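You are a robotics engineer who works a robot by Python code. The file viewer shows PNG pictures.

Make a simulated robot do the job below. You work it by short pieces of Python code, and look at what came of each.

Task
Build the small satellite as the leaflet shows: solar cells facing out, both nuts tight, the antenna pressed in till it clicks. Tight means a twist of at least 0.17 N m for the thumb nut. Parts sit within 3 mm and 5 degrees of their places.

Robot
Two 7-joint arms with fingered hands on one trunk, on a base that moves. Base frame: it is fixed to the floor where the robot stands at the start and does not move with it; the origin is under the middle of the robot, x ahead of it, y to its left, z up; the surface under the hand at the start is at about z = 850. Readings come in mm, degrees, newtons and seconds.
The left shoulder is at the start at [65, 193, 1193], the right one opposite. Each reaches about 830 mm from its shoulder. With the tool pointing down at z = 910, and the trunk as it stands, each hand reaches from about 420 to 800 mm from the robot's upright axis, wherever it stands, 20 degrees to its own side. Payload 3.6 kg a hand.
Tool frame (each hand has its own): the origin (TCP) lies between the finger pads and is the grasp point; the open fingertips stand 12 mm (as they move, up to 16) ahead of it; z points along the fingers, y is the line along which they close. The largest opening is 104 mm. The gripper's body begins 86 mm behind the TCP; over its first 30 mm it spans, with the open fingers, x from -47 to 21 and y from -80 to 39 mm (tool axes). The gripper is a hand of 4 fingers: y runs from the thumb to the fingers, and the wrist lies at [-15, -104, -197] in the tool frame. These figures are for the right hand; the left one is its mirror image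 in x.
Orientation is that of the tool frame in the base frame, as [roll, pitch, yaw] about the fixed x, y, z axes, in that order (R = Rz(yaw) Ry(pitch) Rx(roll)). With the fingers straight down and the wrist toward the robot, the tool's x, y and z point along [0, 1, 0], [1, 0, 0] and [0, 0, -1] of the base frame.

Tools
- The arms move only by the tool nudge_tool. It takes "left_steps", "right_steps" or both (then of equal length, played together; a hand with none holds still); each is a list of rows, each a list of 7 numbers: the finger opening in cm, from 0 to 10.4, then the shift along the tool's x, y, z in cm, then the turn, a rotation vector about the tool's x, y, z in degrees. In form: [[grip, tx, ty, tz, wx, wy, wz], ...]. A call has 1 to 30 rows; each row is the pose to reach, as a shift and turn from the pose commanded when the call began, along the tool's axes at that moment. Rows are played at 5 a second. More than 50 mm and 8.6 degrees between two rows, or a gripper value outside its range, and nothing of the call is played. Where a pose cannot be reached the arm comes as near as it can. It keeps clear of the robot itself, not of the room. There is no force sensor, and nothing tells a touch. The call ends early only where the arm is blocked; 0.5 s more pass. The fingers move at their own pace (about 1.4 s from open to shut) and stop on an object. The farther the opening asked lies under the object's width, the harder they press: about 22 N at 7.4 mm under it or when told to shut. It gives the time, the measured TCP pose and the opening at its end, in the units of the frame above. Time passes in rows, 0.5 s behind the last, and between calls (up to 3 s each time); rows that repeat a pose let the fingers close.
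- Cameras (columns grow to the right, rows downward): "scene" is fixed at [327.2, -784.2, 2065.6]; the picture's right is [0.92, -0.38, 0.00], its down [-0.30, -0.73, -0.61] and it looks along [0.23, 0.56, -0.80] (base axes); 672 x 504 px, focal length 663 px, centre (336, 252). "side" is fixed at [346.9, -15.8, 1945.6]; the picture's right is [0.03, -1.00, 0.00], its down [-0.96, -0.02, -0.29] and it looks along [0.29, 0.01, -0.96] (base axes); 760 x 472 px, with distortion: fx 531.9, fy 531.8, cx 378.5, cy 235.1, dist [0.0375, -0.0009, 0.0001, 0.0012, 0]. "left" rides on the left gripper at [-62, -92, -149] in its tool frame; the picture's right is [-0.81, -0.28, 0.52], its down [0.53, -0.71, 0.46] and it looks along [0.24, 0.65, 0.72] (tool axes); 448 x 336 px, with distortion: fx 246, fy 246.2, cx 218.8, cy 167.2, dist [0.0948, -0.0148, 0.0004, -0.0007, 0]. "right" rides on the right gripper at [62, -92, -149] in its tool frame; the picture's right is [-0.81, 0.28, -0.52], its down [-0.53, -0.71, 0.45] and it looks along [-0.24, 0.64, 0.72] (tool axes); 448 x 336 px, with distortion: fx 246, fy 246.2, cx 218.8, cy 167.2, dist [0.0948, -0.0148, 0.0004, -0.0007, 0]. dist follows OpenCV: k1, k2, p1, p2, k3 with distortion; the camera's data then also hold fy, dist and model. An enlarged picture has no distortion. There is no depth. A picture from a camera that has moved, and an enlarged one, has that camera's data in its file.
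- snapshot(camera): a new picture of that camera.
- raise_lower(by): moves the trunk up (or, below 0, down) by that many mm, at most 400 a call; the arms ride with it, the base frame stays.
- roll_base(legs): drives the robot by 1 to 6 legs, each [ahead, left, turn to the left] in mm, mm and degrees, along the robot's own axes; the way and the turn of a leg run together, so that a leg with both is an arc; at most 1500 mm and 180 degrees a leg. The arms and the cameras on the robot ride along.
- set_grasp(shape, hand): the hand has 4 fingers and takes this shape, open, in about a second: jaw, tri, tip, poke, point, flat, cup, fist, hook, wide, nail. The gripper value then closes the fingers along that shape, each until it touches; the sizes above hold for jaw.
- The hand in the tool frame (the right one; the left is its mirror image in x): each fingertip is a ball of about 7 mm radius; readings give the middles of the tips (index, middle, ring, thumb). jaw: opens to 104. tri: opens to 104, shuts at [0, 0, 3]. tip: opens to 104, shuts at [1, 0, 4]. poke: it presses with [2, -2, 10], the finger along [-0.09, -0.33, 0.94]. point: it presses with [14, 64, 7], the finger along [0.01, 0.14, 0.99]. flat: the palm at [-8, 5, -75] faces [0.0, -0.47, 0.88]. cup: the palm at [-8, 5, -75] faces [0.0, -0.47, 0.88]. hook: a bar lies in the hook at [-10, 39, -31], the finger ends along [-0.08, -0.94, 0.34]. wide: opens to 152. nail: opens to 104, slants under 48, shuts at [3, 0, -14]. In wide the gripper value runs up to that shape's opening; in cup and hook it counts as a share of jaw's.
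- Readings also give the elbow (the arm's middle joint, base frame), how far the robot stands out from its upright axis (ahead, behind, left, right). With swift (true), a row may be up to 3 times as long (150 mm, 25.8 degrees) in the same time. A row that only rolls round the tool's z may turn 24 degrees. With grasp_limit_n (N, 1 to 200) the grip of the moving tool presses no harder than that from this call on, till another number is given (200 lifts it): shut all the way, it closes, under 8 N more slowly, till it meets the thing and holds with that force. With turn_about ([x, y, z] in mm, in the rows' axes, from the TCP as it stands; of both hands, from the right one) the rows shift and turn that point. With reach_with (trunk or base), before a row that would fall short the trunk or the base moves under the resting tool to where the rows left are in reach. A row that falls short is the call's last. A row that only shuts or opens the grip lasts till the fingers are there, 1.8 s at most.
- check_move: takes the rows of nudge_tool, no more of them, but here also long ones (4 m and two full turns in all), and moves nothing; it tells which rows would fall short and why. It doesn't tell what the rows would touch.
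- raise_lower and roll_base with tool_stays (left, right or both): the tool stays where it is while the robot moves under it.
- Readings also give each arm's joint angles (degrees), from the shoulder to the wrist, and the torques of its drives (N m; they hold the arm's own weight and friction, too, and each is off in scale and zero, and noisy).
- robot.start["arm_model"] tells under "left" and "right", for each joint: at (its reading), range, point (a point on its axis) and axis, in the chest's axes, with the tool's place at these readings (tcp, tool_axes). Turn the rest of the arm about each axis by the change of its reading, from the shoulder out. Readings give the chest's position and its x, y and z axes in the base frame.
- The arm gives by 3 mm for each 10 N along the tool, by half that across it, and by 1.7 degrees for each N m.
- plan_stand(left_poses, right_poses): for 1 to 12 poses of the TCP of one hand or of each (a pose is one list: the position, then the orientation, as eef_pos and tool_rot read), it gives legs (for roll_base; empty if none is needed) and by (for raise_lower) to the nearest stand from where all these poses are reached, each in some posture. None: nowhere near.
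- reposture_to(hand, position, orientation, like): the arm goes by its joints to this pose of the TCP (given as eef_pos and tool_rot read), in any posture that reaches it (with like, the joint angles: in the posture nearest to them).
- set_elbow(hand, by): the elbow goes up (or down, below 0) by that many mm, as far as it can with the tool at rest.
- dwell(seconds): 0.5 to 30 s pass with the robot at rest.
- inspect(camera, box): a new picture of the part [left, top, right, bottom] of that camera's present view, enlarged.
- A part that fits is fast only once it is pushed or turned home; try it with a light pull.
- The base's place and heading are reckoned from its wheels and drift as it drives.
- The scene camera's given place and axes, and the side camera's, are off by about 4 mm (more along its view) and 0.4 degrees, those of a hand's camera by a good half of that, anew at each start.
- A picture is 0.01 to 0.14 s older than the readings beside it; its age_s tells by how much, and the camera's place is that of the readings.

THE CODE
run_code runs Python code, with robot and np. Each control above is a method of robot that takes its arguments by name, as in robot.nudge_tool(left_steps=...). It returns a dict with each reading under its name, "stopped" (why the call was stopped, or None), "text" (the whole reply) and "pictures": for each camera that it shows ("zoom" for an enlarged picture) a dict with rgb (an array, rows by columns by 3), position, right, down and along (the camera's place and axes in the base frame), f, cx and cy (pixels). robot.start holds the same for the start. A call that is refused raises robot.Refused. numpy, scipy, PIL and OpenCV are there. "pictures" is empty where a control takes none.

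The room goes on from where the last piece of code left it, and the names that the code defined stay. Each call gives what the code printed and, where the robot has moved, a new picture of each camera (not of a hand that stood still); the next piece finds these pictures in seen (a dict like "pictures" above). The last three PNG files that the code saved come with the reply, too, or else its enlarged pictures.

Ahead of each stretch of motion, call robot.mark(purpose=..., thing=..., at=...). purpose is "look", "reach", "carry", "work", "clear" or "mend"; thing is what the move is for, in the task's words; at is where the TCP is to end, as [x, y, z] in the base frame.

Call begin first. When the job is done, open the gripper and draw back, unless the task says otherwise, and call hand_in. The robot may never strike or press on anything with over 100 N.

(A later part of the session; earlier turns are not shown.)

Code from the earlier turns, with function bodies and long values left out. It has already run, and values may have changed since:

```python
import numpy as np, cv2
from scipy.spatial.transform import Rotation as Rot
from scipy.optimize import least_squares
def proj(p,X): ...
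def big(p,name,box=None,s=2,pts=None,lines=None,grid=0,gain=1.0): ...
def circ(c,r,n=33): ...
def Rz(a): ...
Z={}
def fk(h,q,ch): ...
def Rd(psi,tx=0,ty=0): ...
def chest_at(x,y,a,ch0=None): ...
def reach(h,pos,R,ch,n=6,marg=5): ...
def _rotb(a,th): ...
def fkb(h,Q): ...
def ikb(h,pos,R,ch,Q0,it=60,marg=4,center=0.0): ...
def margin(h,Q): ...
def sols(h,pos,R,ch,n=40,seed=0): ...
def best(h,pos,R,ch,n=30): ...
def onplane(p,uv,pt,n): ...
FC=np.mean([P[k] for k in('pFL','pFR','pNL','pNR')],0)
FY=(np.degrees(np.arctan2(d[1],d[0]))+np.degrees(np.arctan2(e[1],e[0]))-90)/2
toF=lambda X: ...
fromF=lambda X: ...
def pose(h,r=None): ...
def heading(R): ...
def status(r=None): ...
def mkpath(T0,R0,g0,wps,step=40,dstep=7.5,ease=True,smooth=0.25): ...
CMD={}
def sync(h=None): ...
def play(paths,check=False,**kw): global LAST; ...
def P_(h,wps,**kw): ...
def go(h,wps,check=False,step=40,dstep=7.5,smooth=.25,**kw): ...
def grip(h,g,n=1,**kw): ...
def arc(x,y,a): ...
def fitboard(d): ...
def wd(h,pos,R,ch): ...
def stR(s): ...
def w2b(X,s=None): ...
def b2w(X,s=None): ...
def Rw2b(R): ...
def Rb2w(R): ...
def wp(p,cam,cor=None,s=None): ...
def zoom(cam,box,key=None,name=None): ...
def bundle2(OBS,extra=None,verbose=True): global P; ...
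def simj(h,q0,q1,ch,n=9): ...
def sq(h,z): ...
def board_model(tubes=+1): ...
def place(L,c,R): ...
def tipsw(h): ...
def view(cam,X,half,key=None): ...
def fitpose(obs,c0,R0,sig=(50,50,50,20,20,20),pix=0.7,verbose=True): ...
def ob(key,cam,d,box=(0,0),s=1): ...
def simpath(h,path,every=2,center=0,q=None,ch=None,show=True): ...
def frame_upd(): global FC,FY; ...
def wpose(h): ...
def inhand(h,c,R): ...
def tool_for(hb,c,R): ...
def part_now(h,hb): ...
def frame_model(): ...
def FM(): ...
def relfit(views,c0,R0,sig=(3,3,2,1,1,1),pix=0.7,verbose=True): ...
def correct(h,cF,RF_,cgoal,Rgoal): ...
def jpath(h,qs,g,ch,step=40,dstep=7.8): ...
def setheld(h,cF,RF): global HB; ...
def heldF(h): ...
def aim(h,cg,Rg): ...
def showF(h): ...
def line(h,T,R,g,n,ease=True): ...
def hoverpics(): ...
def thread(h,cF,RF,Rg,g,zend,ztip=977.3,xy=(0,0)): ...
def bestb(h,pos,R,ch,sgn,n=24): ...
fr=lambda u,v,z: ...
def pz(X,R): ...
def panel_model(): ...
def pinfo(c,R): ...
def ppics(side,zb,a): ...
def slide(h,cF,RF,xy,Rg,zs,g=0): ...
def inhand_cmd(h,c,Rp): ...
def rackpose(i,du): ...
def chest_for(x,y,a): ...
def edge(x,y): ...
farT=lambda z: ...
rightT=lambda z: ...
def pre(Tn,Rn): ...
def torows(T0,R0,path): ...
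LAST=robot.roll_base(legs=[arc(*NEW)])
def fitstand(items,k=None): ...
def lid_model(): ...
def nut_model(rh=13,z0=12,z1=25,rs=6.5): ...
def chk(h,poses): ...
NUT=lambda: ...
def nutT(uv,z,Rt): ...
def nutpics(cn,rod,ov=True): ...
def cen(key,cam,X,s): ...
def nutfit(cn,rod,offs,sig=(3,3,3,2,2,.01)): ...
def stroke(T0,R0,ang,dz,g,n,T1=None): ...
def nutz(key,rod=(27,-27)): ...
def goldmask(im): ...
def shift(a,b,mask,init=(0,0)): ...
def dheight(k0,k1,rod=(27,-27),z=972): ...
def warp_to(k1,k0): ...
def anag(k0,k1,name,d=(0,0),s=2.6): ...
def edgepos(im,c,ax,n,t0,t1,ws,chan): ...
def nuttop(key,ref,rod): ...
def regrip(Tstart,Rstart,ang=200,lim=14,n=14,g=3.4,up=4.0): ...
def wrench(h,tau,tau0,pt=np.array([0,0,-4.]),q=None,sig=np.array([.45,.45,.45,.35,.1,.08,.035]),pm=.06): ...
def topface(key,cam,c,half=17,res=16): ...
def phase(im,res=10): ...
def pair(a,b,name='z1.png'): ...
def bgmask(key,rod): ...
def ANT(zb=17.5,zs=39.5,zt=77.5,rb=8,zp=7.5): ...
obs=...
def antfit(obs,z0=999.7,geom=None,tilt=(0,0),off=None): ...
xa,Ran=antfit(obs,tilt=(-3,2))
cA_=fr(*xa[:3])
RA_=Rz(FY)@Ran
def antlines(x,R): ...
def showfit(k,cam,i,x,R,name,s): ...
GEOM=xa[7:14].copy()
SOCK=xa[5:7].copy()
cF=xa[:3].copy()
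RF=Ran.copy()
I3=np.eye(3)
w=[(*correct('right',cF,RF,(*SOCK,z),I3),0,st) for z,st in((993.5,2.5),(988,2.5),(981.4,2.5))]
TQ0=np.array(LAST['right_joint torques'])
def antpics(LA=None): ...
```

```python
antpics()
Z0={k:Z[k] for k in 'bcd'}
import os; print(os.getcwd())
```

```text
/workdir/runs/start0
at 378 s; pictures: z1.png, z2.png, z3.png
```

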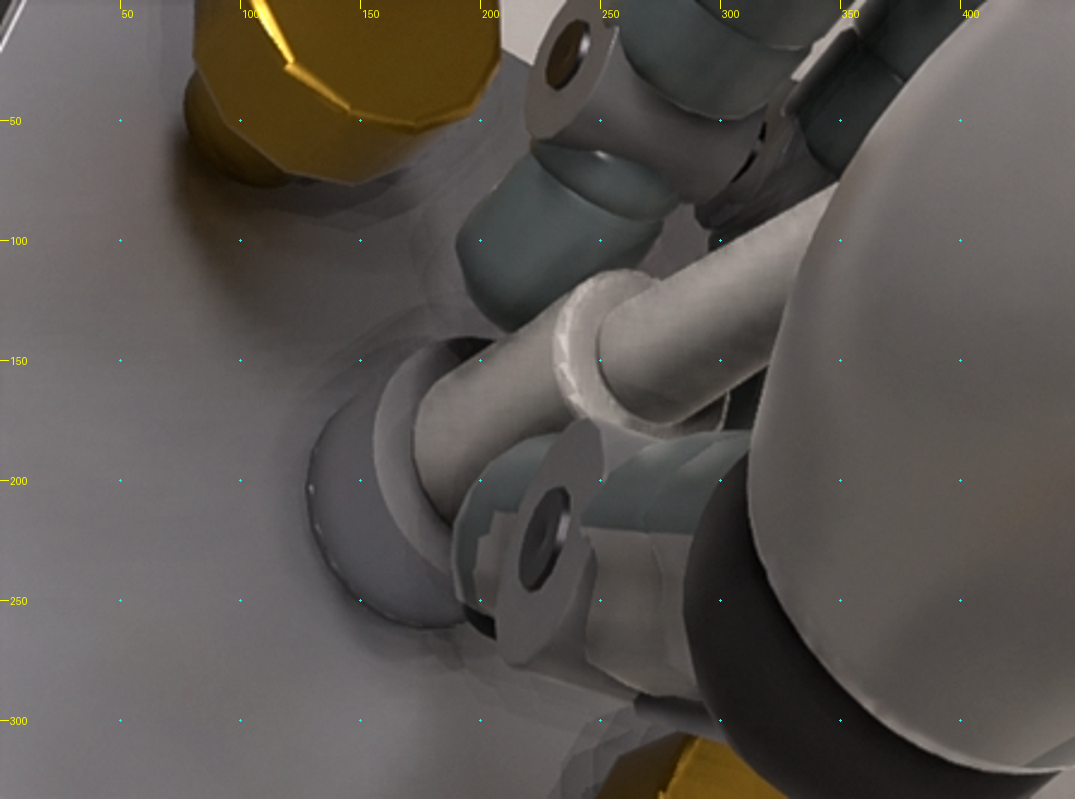

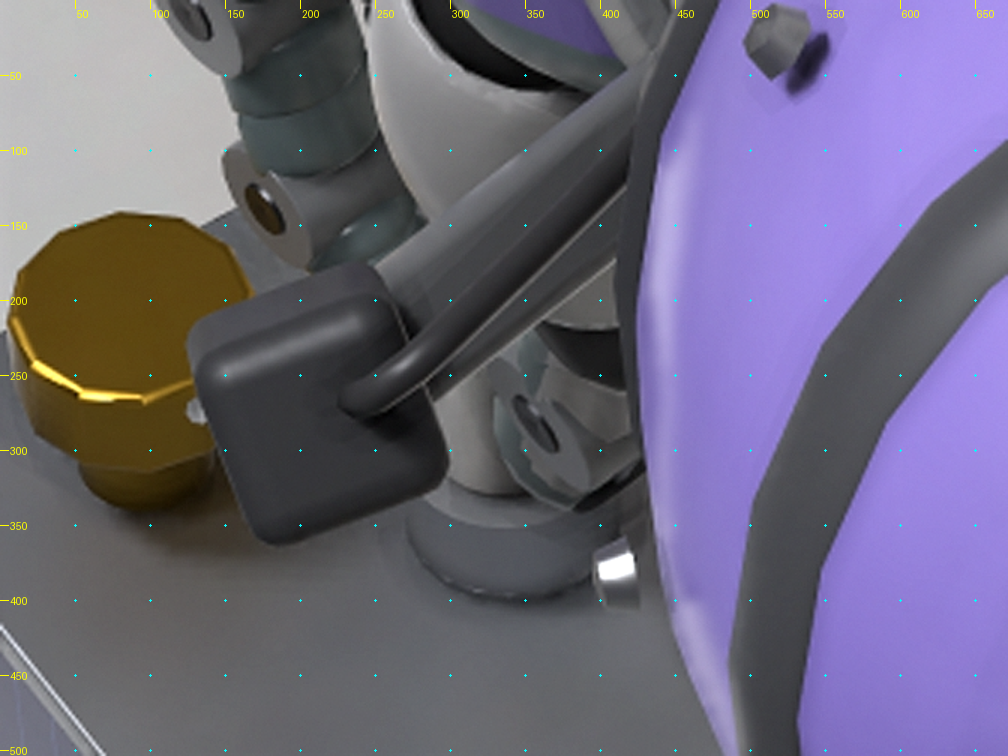

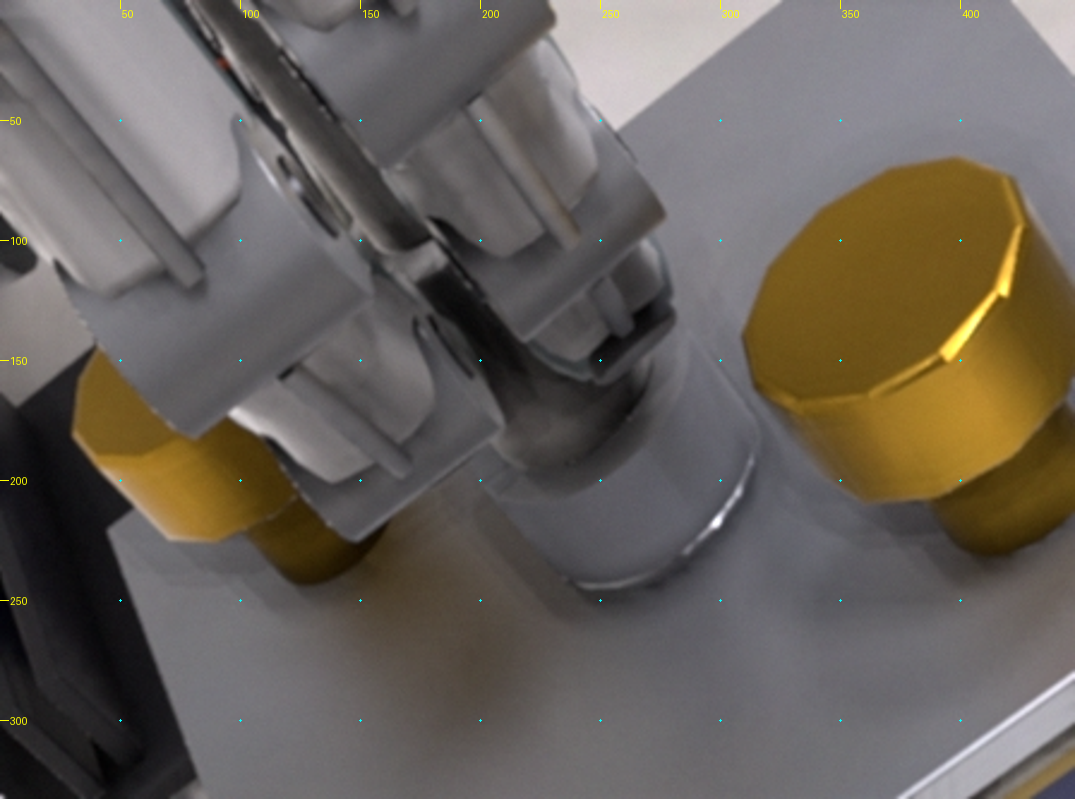

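```python
T,R=CMD['right']; T0A=T.copy()
Tp=T-[0,0,7]
robot.mark(purpose="work",thing="antenna",at=[float(v) for v in Tp])
play({'right':line('right',Tp,R,0,4)})
status()
print(wrench('right',LAST['right_joint torques'],TQ0,pt=np.array([0,0,-15.]),pm=.1))
antpics()
Z1={k:Z[k] for k in 'bcd'}
```

```text
STOP None {'right': np.float64(8.555900201824565)} time_s: 379.4
left_eef_pos: [573.0, 169.5, 1014.3]
left_tool_rot: [-179.9, -0.1, 11.7]
left_grip_width: 42.7
left_shape: tri
left_fingertips: [[-8.8, 29.1, 3.6], [8.8, 29.7, 3.7], [25.1, -7.1, -55.9], [0.0, -29.8, 3.1]]
left_joint angles: [136.1, 49.1, -113.6, 107.0, 128.7, -51.6, -50.5]
left_joint torques: [12.9, -2.41, 7.23, -1.05, 0.46, 0.37, 0.0]
left_elbow: [332.0, 436.2, 1262.2]
right_eef_po
t 379.4 stopped None base [157.5, -31.6, 14.1] chest [203.7, -20.7, 1204.8]
left [ 573.   169.5 1014.3] head -78.3 zaxis [  0.08   0.12 -57.3 ] w 42.7 q [136.1, 49.1, -113.6, 107.0, 128.7, -51.6, -50.5]
right [ 572.8    5.3 1002.5] head 98.0 zaxis [  2.27   2.54 -57.2 ] w 8.0 q [147.9, 47.5, -129.1, 122.4, -59.2, 30.5, 146.9]
(array([  0.07,   0.42, -16.86,  -0.03,  -0.04,  -0.06]), array([0.58, 0.79, 1.1 , 0.1 , 0.1 , 0.08]), array([3.85]))
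at 379 s; pictures: scene, side, z1.png, z2.png, z3.png
```

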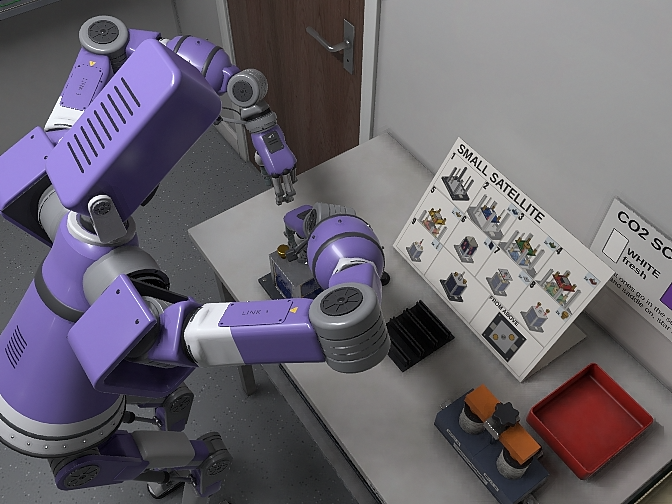

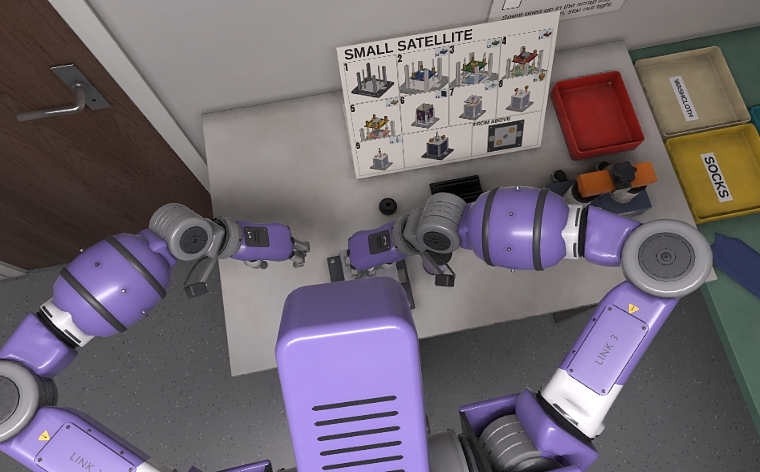

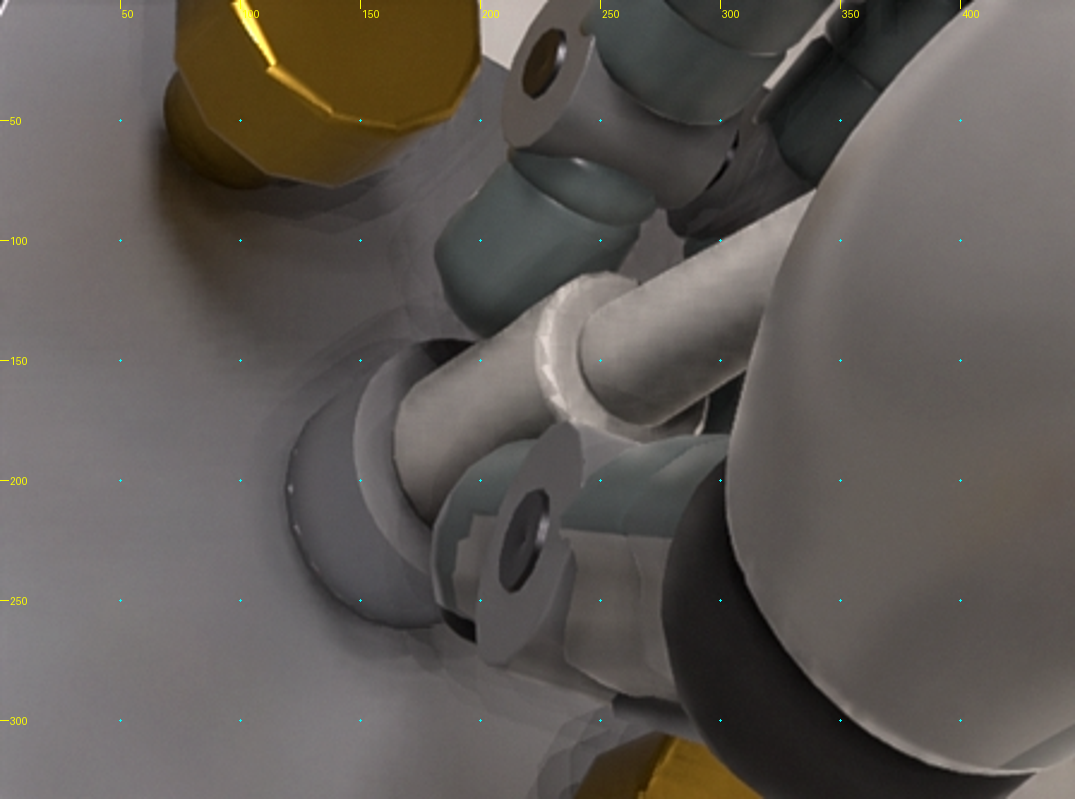

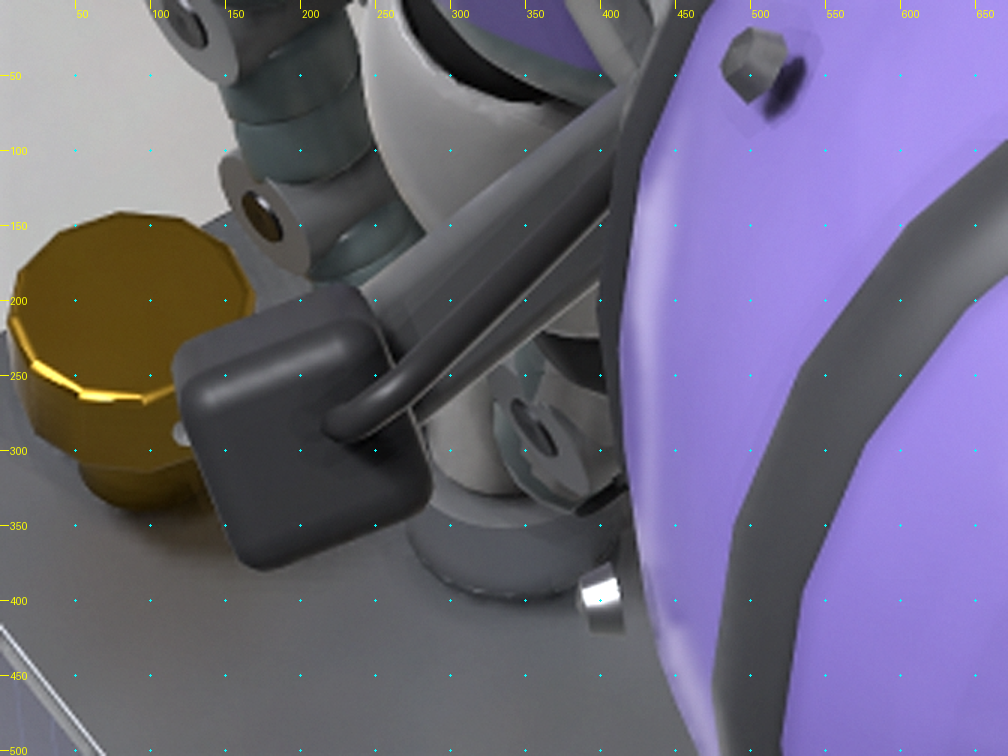

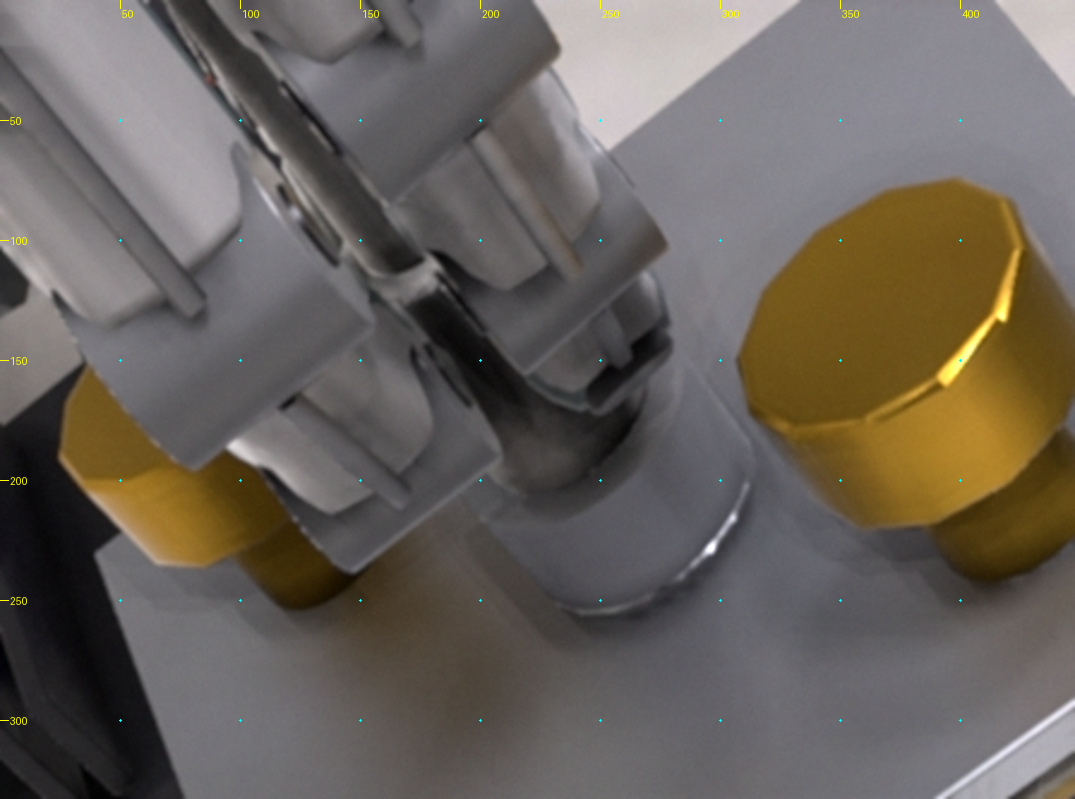

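```python
print(LAST['text'][:3000])
print(GEOM, SOCK)
X=fr(-0.9,-0.9,981)
view('right',X,22,'e'); big(wp(Z['e'],'right'),'z1.png',s=2.4,grid=50,gain=1.3)
view('scene',X,25,'f'); big(wp(Z['f'],'scene'),'z2.png',s=1.5,grid=50,gain=1.5)
view('left',X,22,'g'); big(wp(Z['g'],'left'),'z3.png',s=2.4,grid=50,gain=1.7)
```

```text
time_s: 379.4
left_eef_pos: [573.0, 169.5, 1014.3]
left_tool_rot: [-179.9, -0.1, 11.7]
left_grip_width: 42.7
left_shape: tri
left_fingertips: [[-8.8, 29.1, 3.6], [8.8, 29.7, 3.7], [25.1, -7.1, -55.9], [0.0, -29.8, 3.1]]
left_joint angles: [136.1, 49.1, -113.6, 107.0, 128.7, -51.6, -50.5]
left_joint torques: [12.9, -2.41, 7.23, -1.05, 0.46, 0.37, 0.0]
left_elbow: [332.0, 436.2, 1262.2]
right_eef_pos: [572.8, 5.3, 1002.5]
right_tool_rot: [177.8, 2.6, -172.1]
right_grip_width: 8.0
right_shape: tri
right_fingertips: [[8.9, 10.1, 3.2], [-7.9, 8.3, 2.8], [-24.1, -4.1, -65.9], [0.0, -12.1, 2.0]]
right_joint angles: [147.9, 47.5, -129.1, 122.4, -59.2, 30.5, 146.9]
right_joint torques: [5.89, -5.35, 0.38, 1.17, -0.25, 1.02, -0.04]
right_elbow: [517.9, -359.2, 1303.0]
right joints allow a turn about the tool's z of: [10.0, -330.0]
trunk travel left (down, up): [-427.0, 109.0]
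robot x, y, heading: [157.5, -31.6, 14.1]
stands out: [522.0, 260.0, 485.0, 482.0]
chest position: [203.7, -20.7, 1204.8]
chest axes: [[0.8745, 0.2172, -0.4338], [-0.241, 0.9705, 0.0], [0.421, 0.1046, 0.901]]
[10.96  5.39  8.03 22.87  4.48  8.8   3.83] [-0.91 -0.91]
at 379 s; pictures: z1.png, z2.png, z3.png
```

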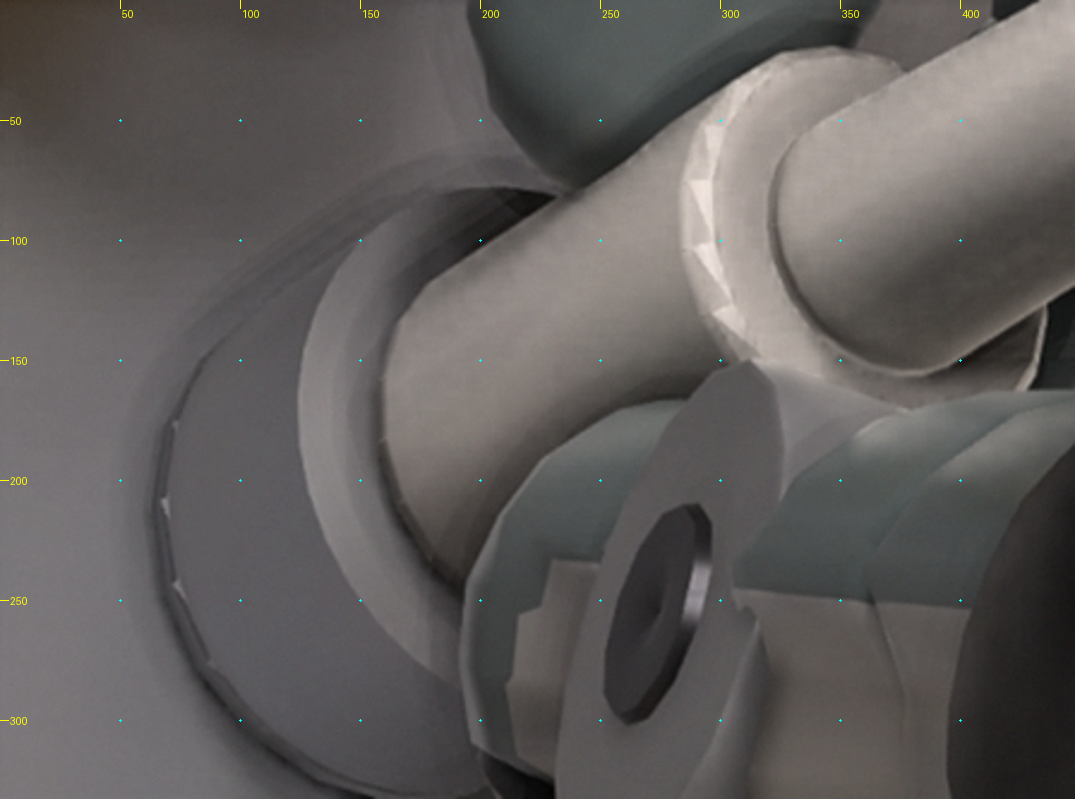

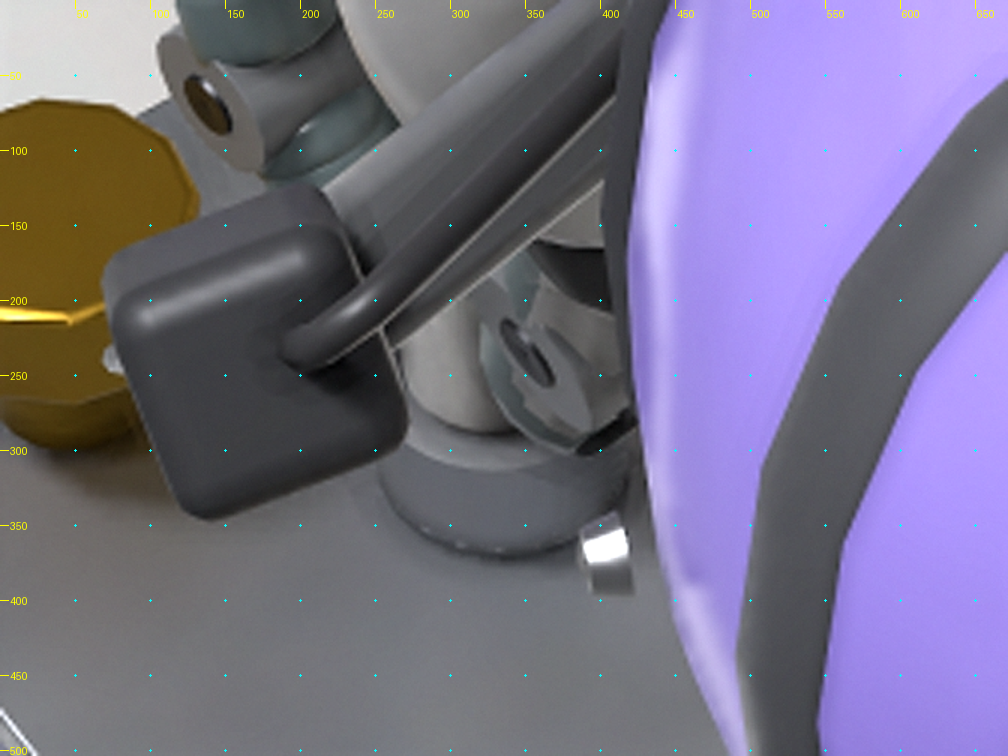

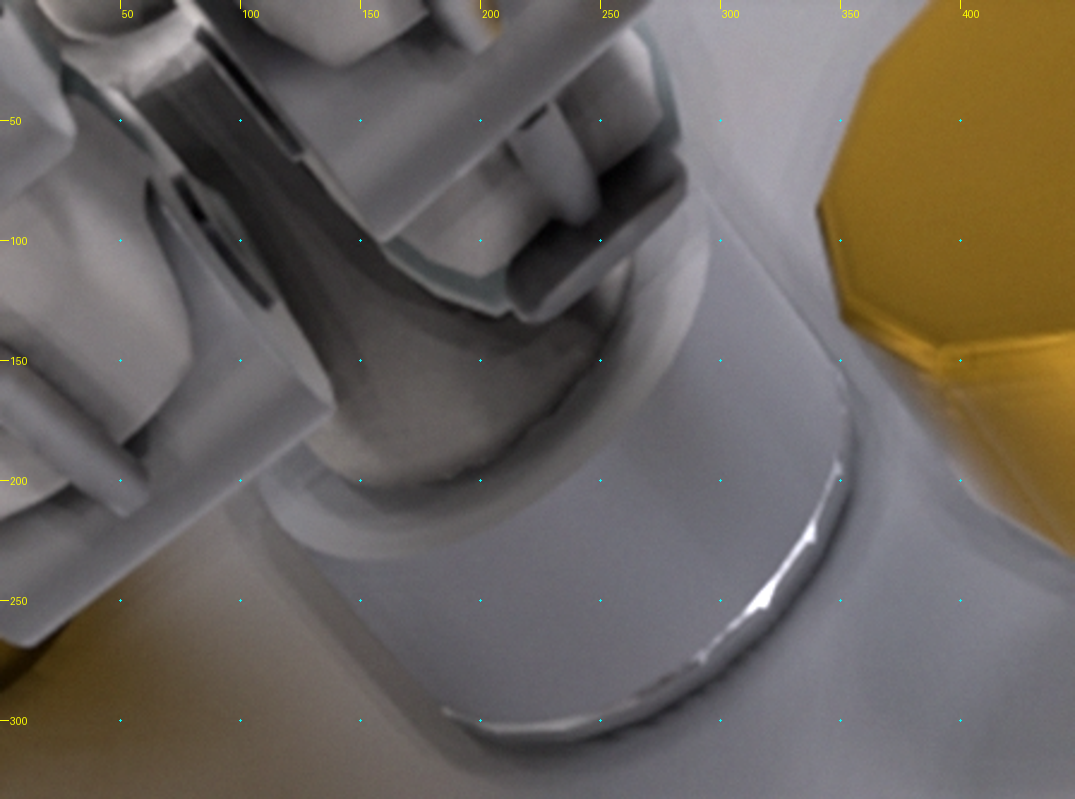

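```python
obs={'e':('right',2.4,{'boss':[(298,410),(303,355),(320,300),(355,248),(410,205),(480,187),(305,475),(325,550),(365,618),(420,668)],
  'bb':[(381,385),(385,352),(397,320),(381,440),(392,490),(415,540),(445,578)],
  'sh':[(682,200),(690,140),(720,92),(684,250),(700,310)],
  'cone':[(772,215),(778,165),(800,135),(785,280),(820,335),(870,367),(920,373)]}),
 'g':('left',2.4,{'boss':[(708,250),(700,310),(668,375),(615,437),(545,495),(470,538),(390,558),(320,550),(270,515)],
  'bb':[(630,280),(620,325),(590,372),(545,418),(490,461),(430,483),(380,486),(335,470)]}),
 'f':('scene',1.5,{'boss':[(410,443),(450,463),(500,469),(545,463)],'bb':[(415,400),(445,422),(480,432),(510,433)]})}
x,Ra=antfit(obs,z0=982,geom=GEOM)
```

```text
e boss [-2. -1. -0.  0.  3.  4. -2.  3.  5.  1.]; e bb [-3. -0.  1. -2. -1.  1.  2.]; e sh [-0.  2. -1.  2.  5.]; e cone [-7.  2.  9. -8. -3.  2. 11.]; g boss [-4.  2.  3. -0. -2.  0. -1. -1.  2.]; g bb [-5.  1.  0. -0.  3.  1. -1. -3.]; f boss [-1. -0. -1.  1.]; f bb [ 2. -0. -1. -0.]; 
body bottom [ -0.8   -0.91 982.76] tilt [ 0.94 -0.52] socket [-0.85 -1.17] geom [11.08  5.39  8.04 22.87  4.51  8.8   3.83] cam [ -4.26  19.96 -18.21 -18.47  -0.92  -4.34] 
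sd [0.5  0.64 0.12 0.42 0.23 0.5  0.63 0.08 0.05 0.05 0.05 0.06 0.05 0.05]
plug tip - socket [ 0.13  0.41 -7.94]
at 379 s; pictures: none, as the robot has not moved
```

```python
T,R=CMD['right']
Tq=np.array([T0A[0],T0A[1],1004.6])
robot.mark(purpose="work",thing="antenna",at=[float(v) for v in Tq])
play({'right':line('right',Tq,R,0,4)})
status()
print(LAST['right_joint torques'],LAST['right_fingertips'])
print(wrench('right',LAST['right_joint torques'],TQ0,pt=np.array([0,0,-15.]),pm=.1))
X=fr(-0.9,-0.9,981)
view('right',X,22,'e2'); big(wp(Z['e2'],'right'),'z1.png',s=2.4,grid=50,gain=1.3)
view('scene',X,25,'f2'); big(wp(Z['f2'],'scene'),'z2.png',s=1.5,grid=50,gain=1.5)
view('left',X,22,'g2'); big(wp(Z['g2'],'left'),'z3.png',s=2.4,grid=50,gain=1.7)
```

```text
t 380.7 stopped None base [157.6, -31.6, 14.1] chest [204.8, -18.7, 1203.4]
left [ 573.8  168.4 1015.5] head -78.3 zaxis [ -0.02   0.1  -57.3 ] w 42.7 q [136.2, 49.1, -113.6, 107.0, 128.7, -51.7, -50.4]
right [ 573.9    4.  1003.3] head 98.0 zaxis [  1.82   2.17 -57.23] w 6.6 q [148.1, 47.6, -128.8, 122.2, -58.6, 31.5, 146.7]
[11.93, -4.37, 7.73, 0.93, 1.02, -0.71, 0.23] [[9.8, 11.0, 4.0], [-10.3, 4.6, 2.3], [-24.1, -4.1, -65.9], [1.6, -10.1, 0.3]]
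(array([-2.75,  1.21,  3.63, -0.03, -0.02, -0.01]), array([0.57, 0.78, 1.1 , 0.1 , 0.1 , 0.08]), array([1.65]))
at 381 s; pictures: scene, side, z1.png, z2.png, z3.png
```

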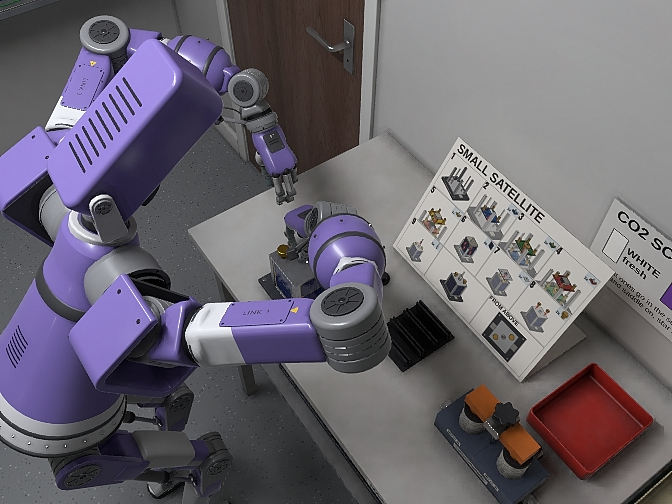

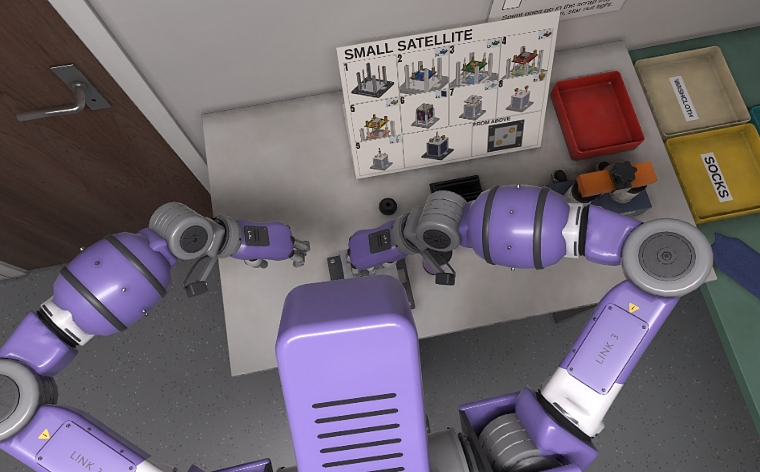

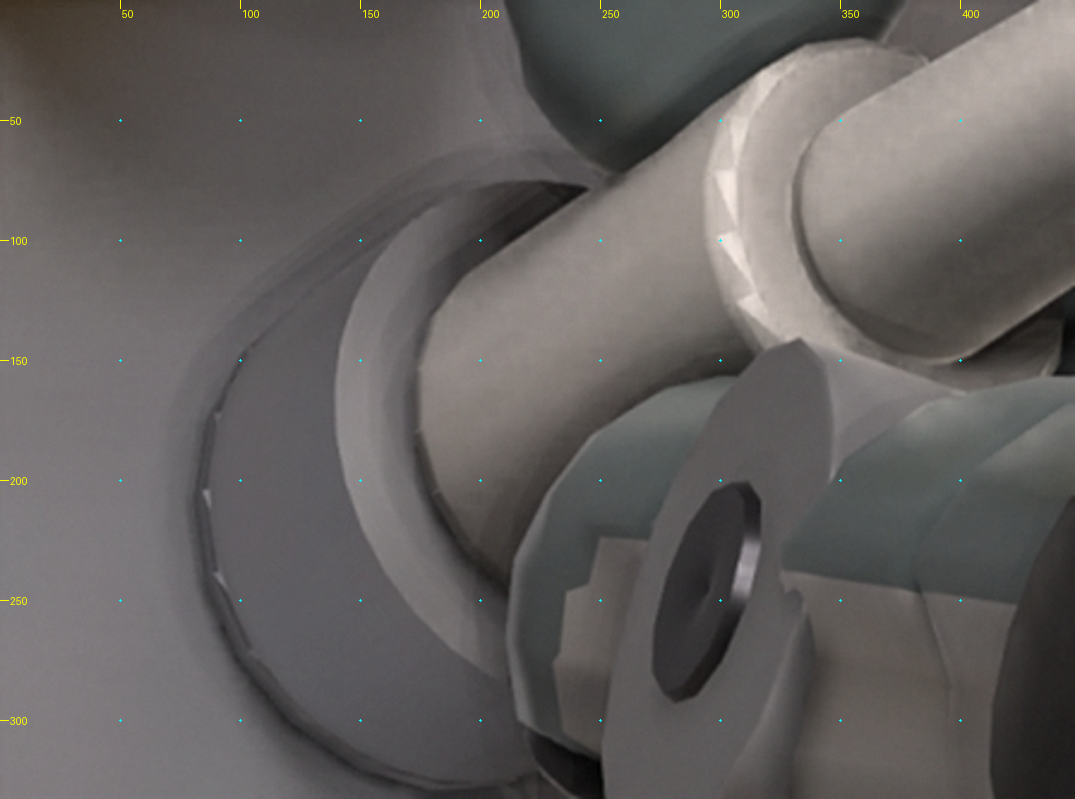

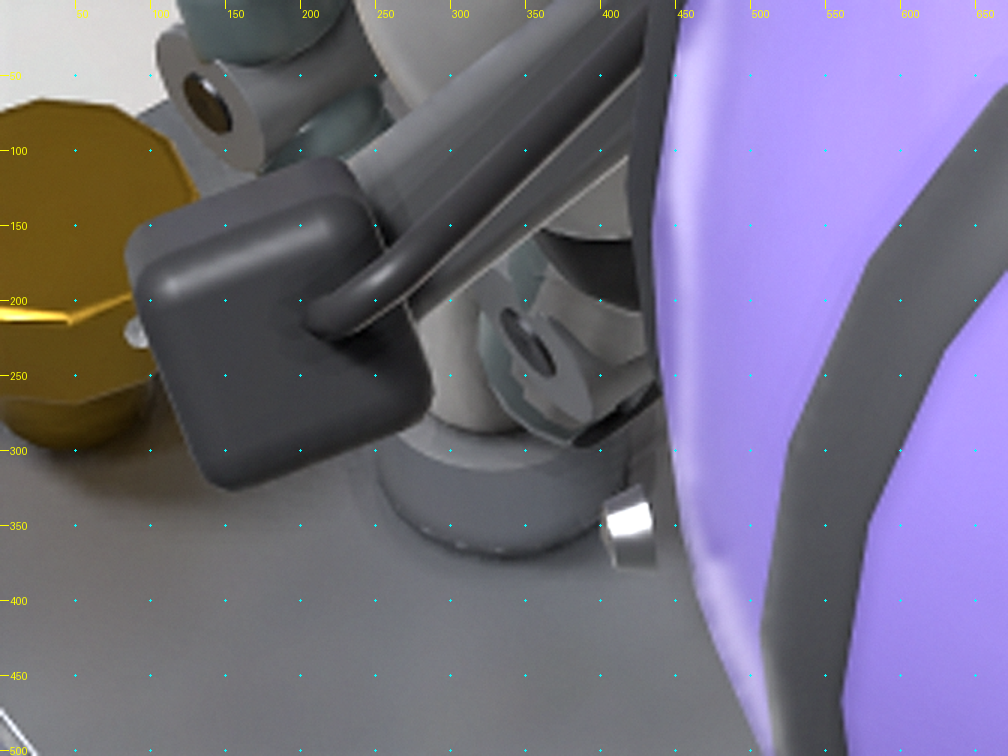

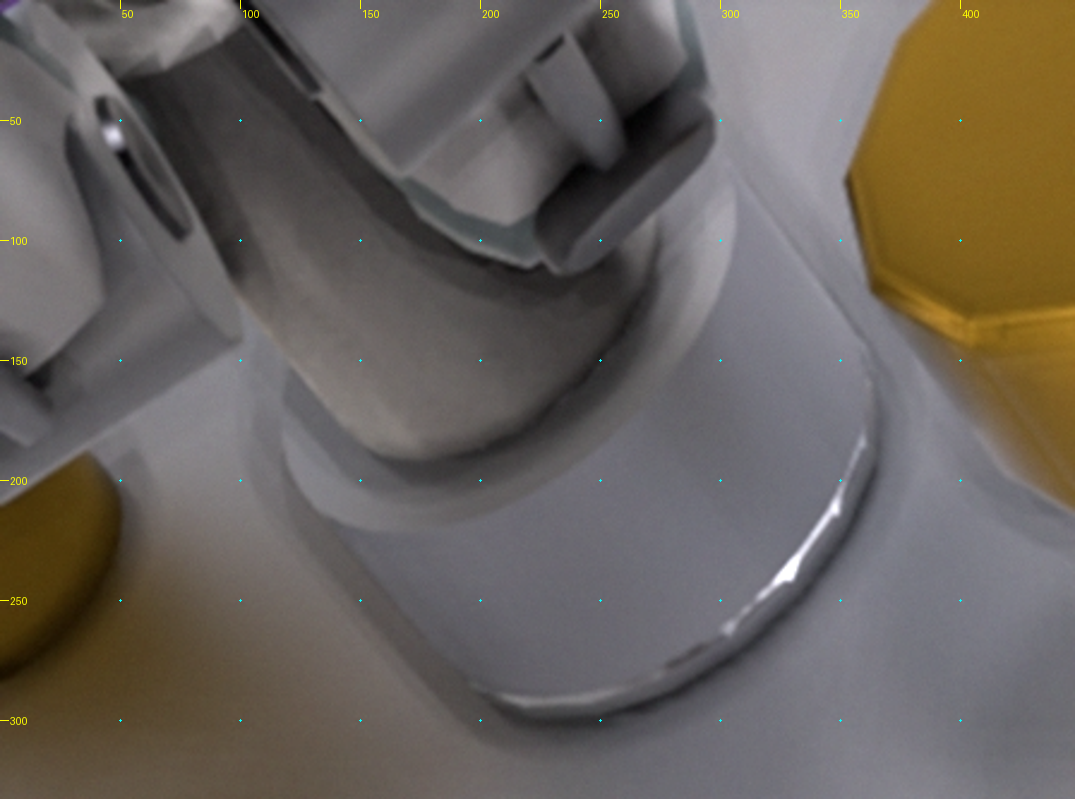

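```python
T,R=CMD['right']
Tq=T+[0,0,2.0]
robot.mark(purpose="work",thing="antenna",at=[float(v) for v in Tq])
play({'right':line('right',Tq,R,0,2)})
status()
print(LAST['right_joint torques'],LAST['right_fingertips'])
print(wrench('right',LAST['right_joint torques'],TQ0,pt=np.array([0,0,-15.]),pm=.1))
X=fr(-0.9,-0.9,981)
view('right',X,22,'e3'); big(wp(Z['e3'],'right'),'z1.png',s=2.4,grid=50,gain=1.3)
view('scene',X,25,'f3'); big(wp(Z['f3'],'scene'),'z2.png',s=1.5,grid=50,gain=1.5)
view('left',X,22,'g3'); big(wp(Z['g3'],'left'),'z3.png',s=2.4,grid=50,gain=1.7)
```

```text
t 381.6 stopped None base [157.5, -31.6, 14.1] chest [205.2, -18.7, 1203.5]
left [ 574.2  168.5 1015.2] head -78.3 zaxis [ -0.02   0.1  -57.3 ] w 42.7 q [136.2, 49.1, -113.6, 107.0, 128.7, -51.6, -50.4]
right [ 574.8    4.  1004.2] head 98.2 zaxis [  1.92   2.09 -57.23] w 3.9 q [148.2, 47.6, -128.7, 122.2, -58.6, 31.6, 146.7]
[12.89, -4.41, 8.25, 1.54, 1.49, -0.85, 0.32] [[10.3, 11.6, 3.4], [-8.2, 4.3, 2.2], [-24.1, -4.1, -65.9], [2.1, -9.8, 2.2]]
(array([-4.64,  1.28,  6.85, -0.01, -0.01,  0.02]), array([0.58, 0.78, 1.09, 0.1 , 0.1 , 0.08]), array([0.49]))
at 382 s; pictures: scene, side, z1.png, z2.png, z3.png
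```

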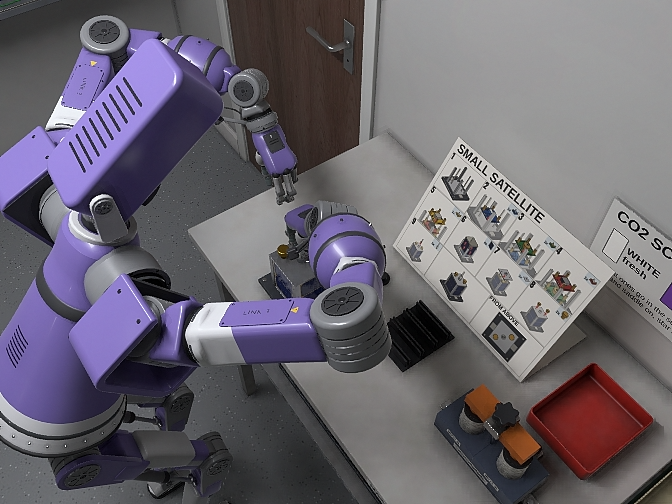

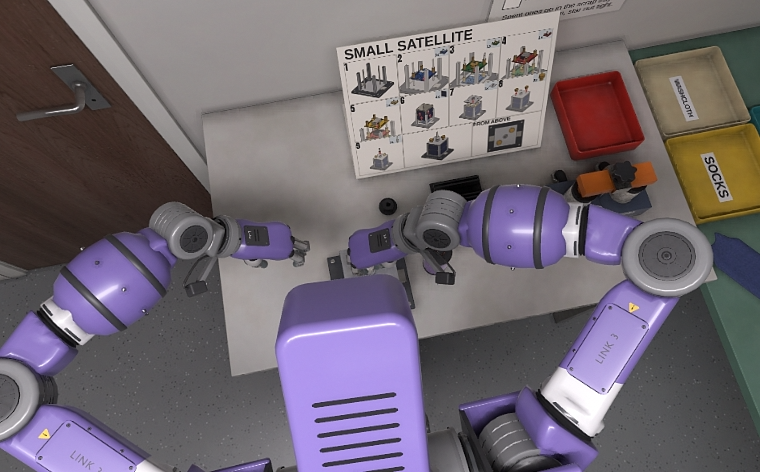

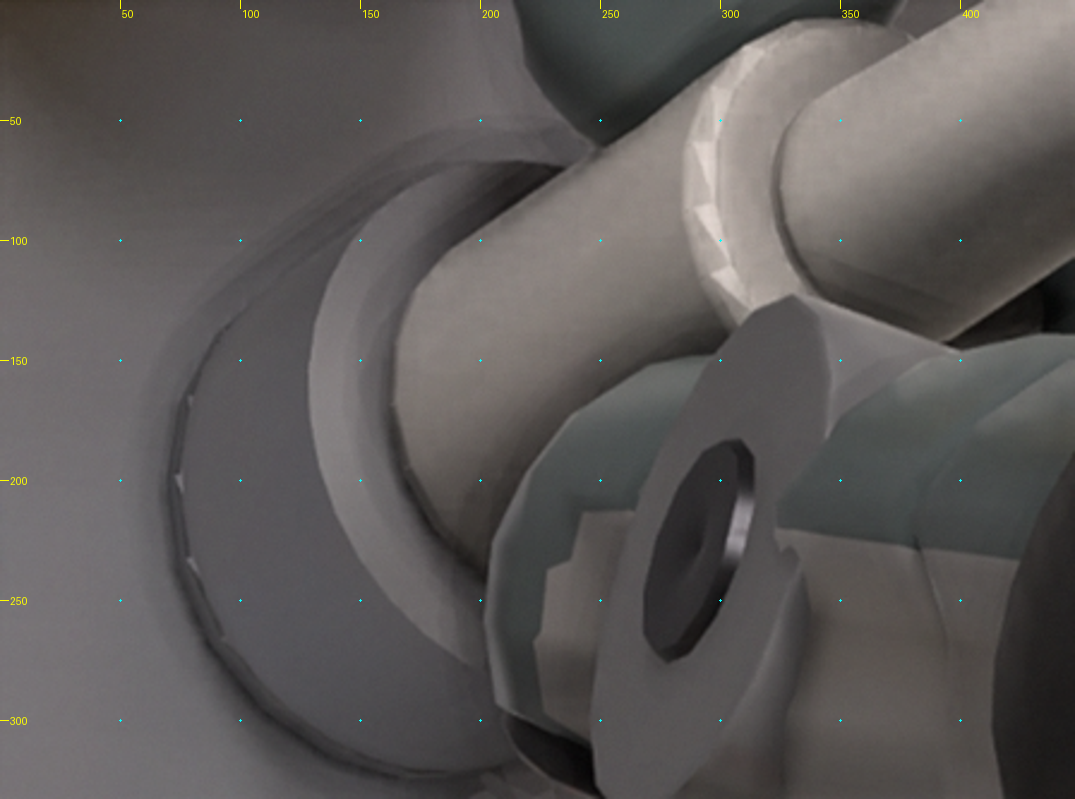

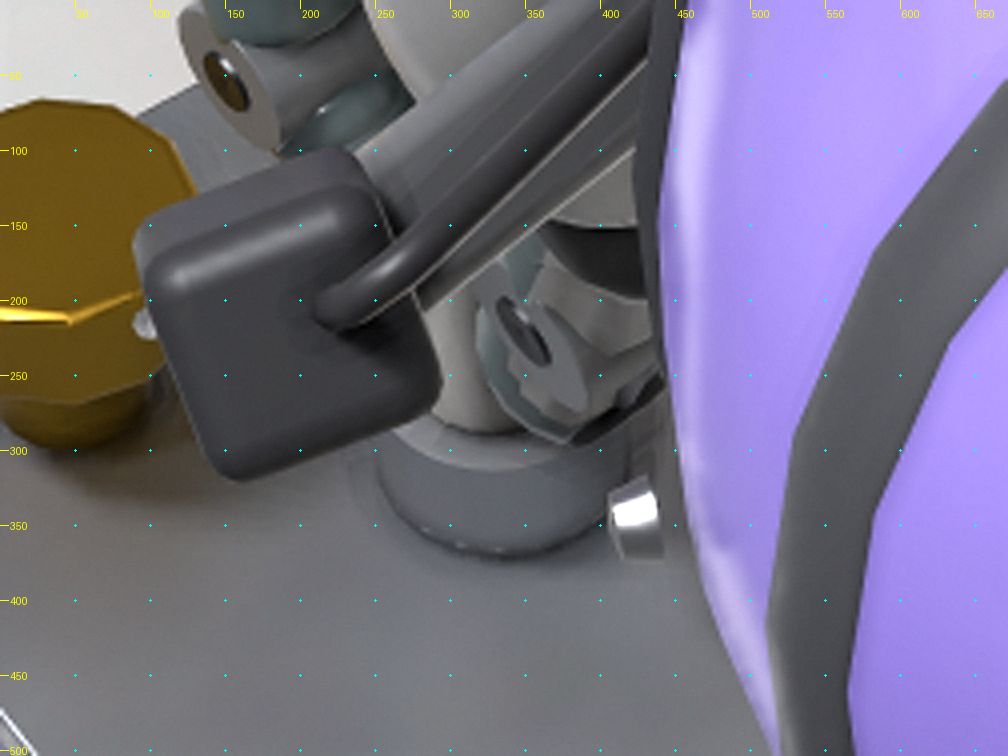

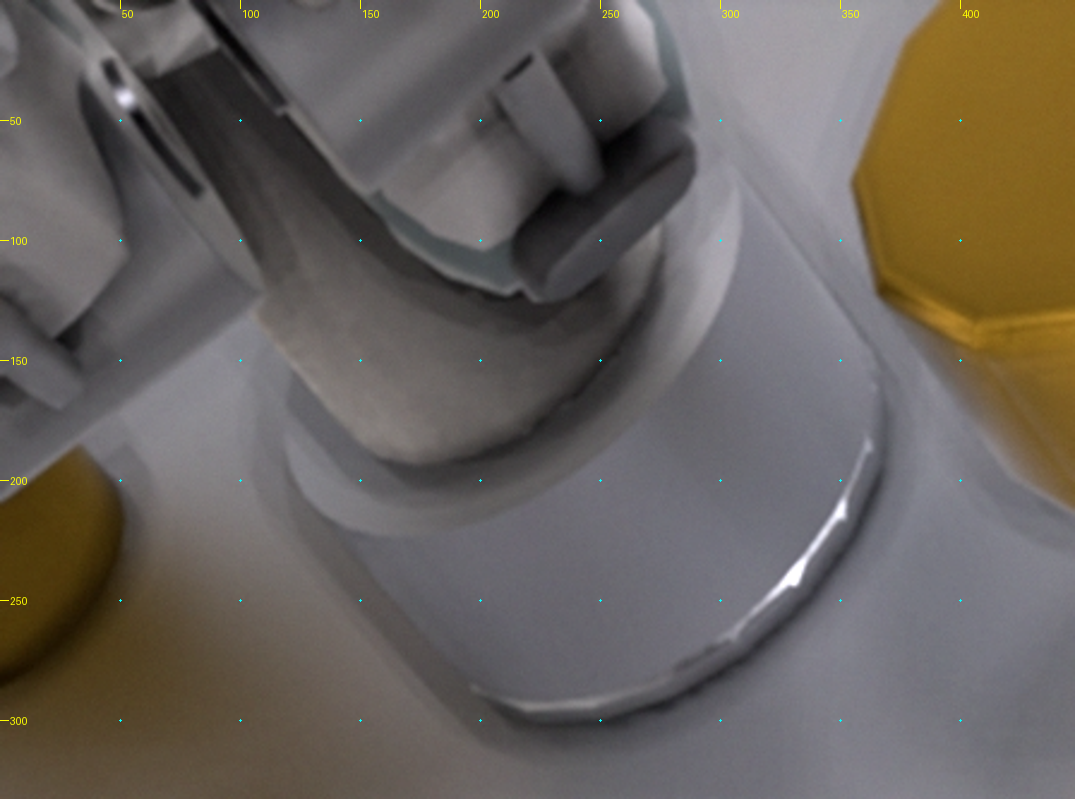

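```python
T,R=CMD['right']
Te=np.array([690.,-140,1085])
robot.mark(purpose="clear",thing="antenna",at=[float(v) for v in Te])
grip('right',2.0)
print(LAST['right_grip_width'],LAST['right_fingertips'],LAST['right_eef_pos'])
go('right',[(T+[0,0,10],R,2.2,10),(T+[0,0,35],R,3.6,15),(T+[0,0,70],R,4.3,20),(T+[25,-30,82],Rd(98),4.3,25),(Te,Rd(98),4.3,40)])
status()
X=fr(0,0,950)
view('scene',X,130,'b'); big(wp(Z['b'],'scene'),'z2.png',s=1.6,grid=50,gain=1.3)
view('side',X,130,'a'); big(wp(Z['a'],'side'),'z1.png',s=1.5,grid=50,gain=1.3)
view('left',fr(0,0,975),90,'c'); big(wp(Z['c'],'left'),'z3.png',s=2.4,grid=50,gain=1.5)
```

```text
19.9 [[9.0, 17.9, 3.9], [-8.9, 17.4, 3.5], [-25.6, -7.0, -56.4], [1.1, -19.4, 2.9]] [572.2, 5.2, 1006.3]
t 385.7 stopped None base [157.5, -31.6, 14.1] chest [205.7, -19.3, 1202.7]
left [ 573.6  169.2 1014.4] head -78.3 zaxis [  0.08   0.12 -57.3 ] w 42.7 q [136.7, 49.3, -113.4, 107.2, 128.8, -51.9, -50.2]
right [ 689.6 -142.4 1084.7] head 98.0 zaxis [ -0.04   0.3  -57.3 ] w 42.8 q [145.3, 60.9, -114.3, 91.8, -44.2, 71.2, 119.0]
at 386 s; pictures: scene, right, side, z2.png, z1.png, z3.png
```

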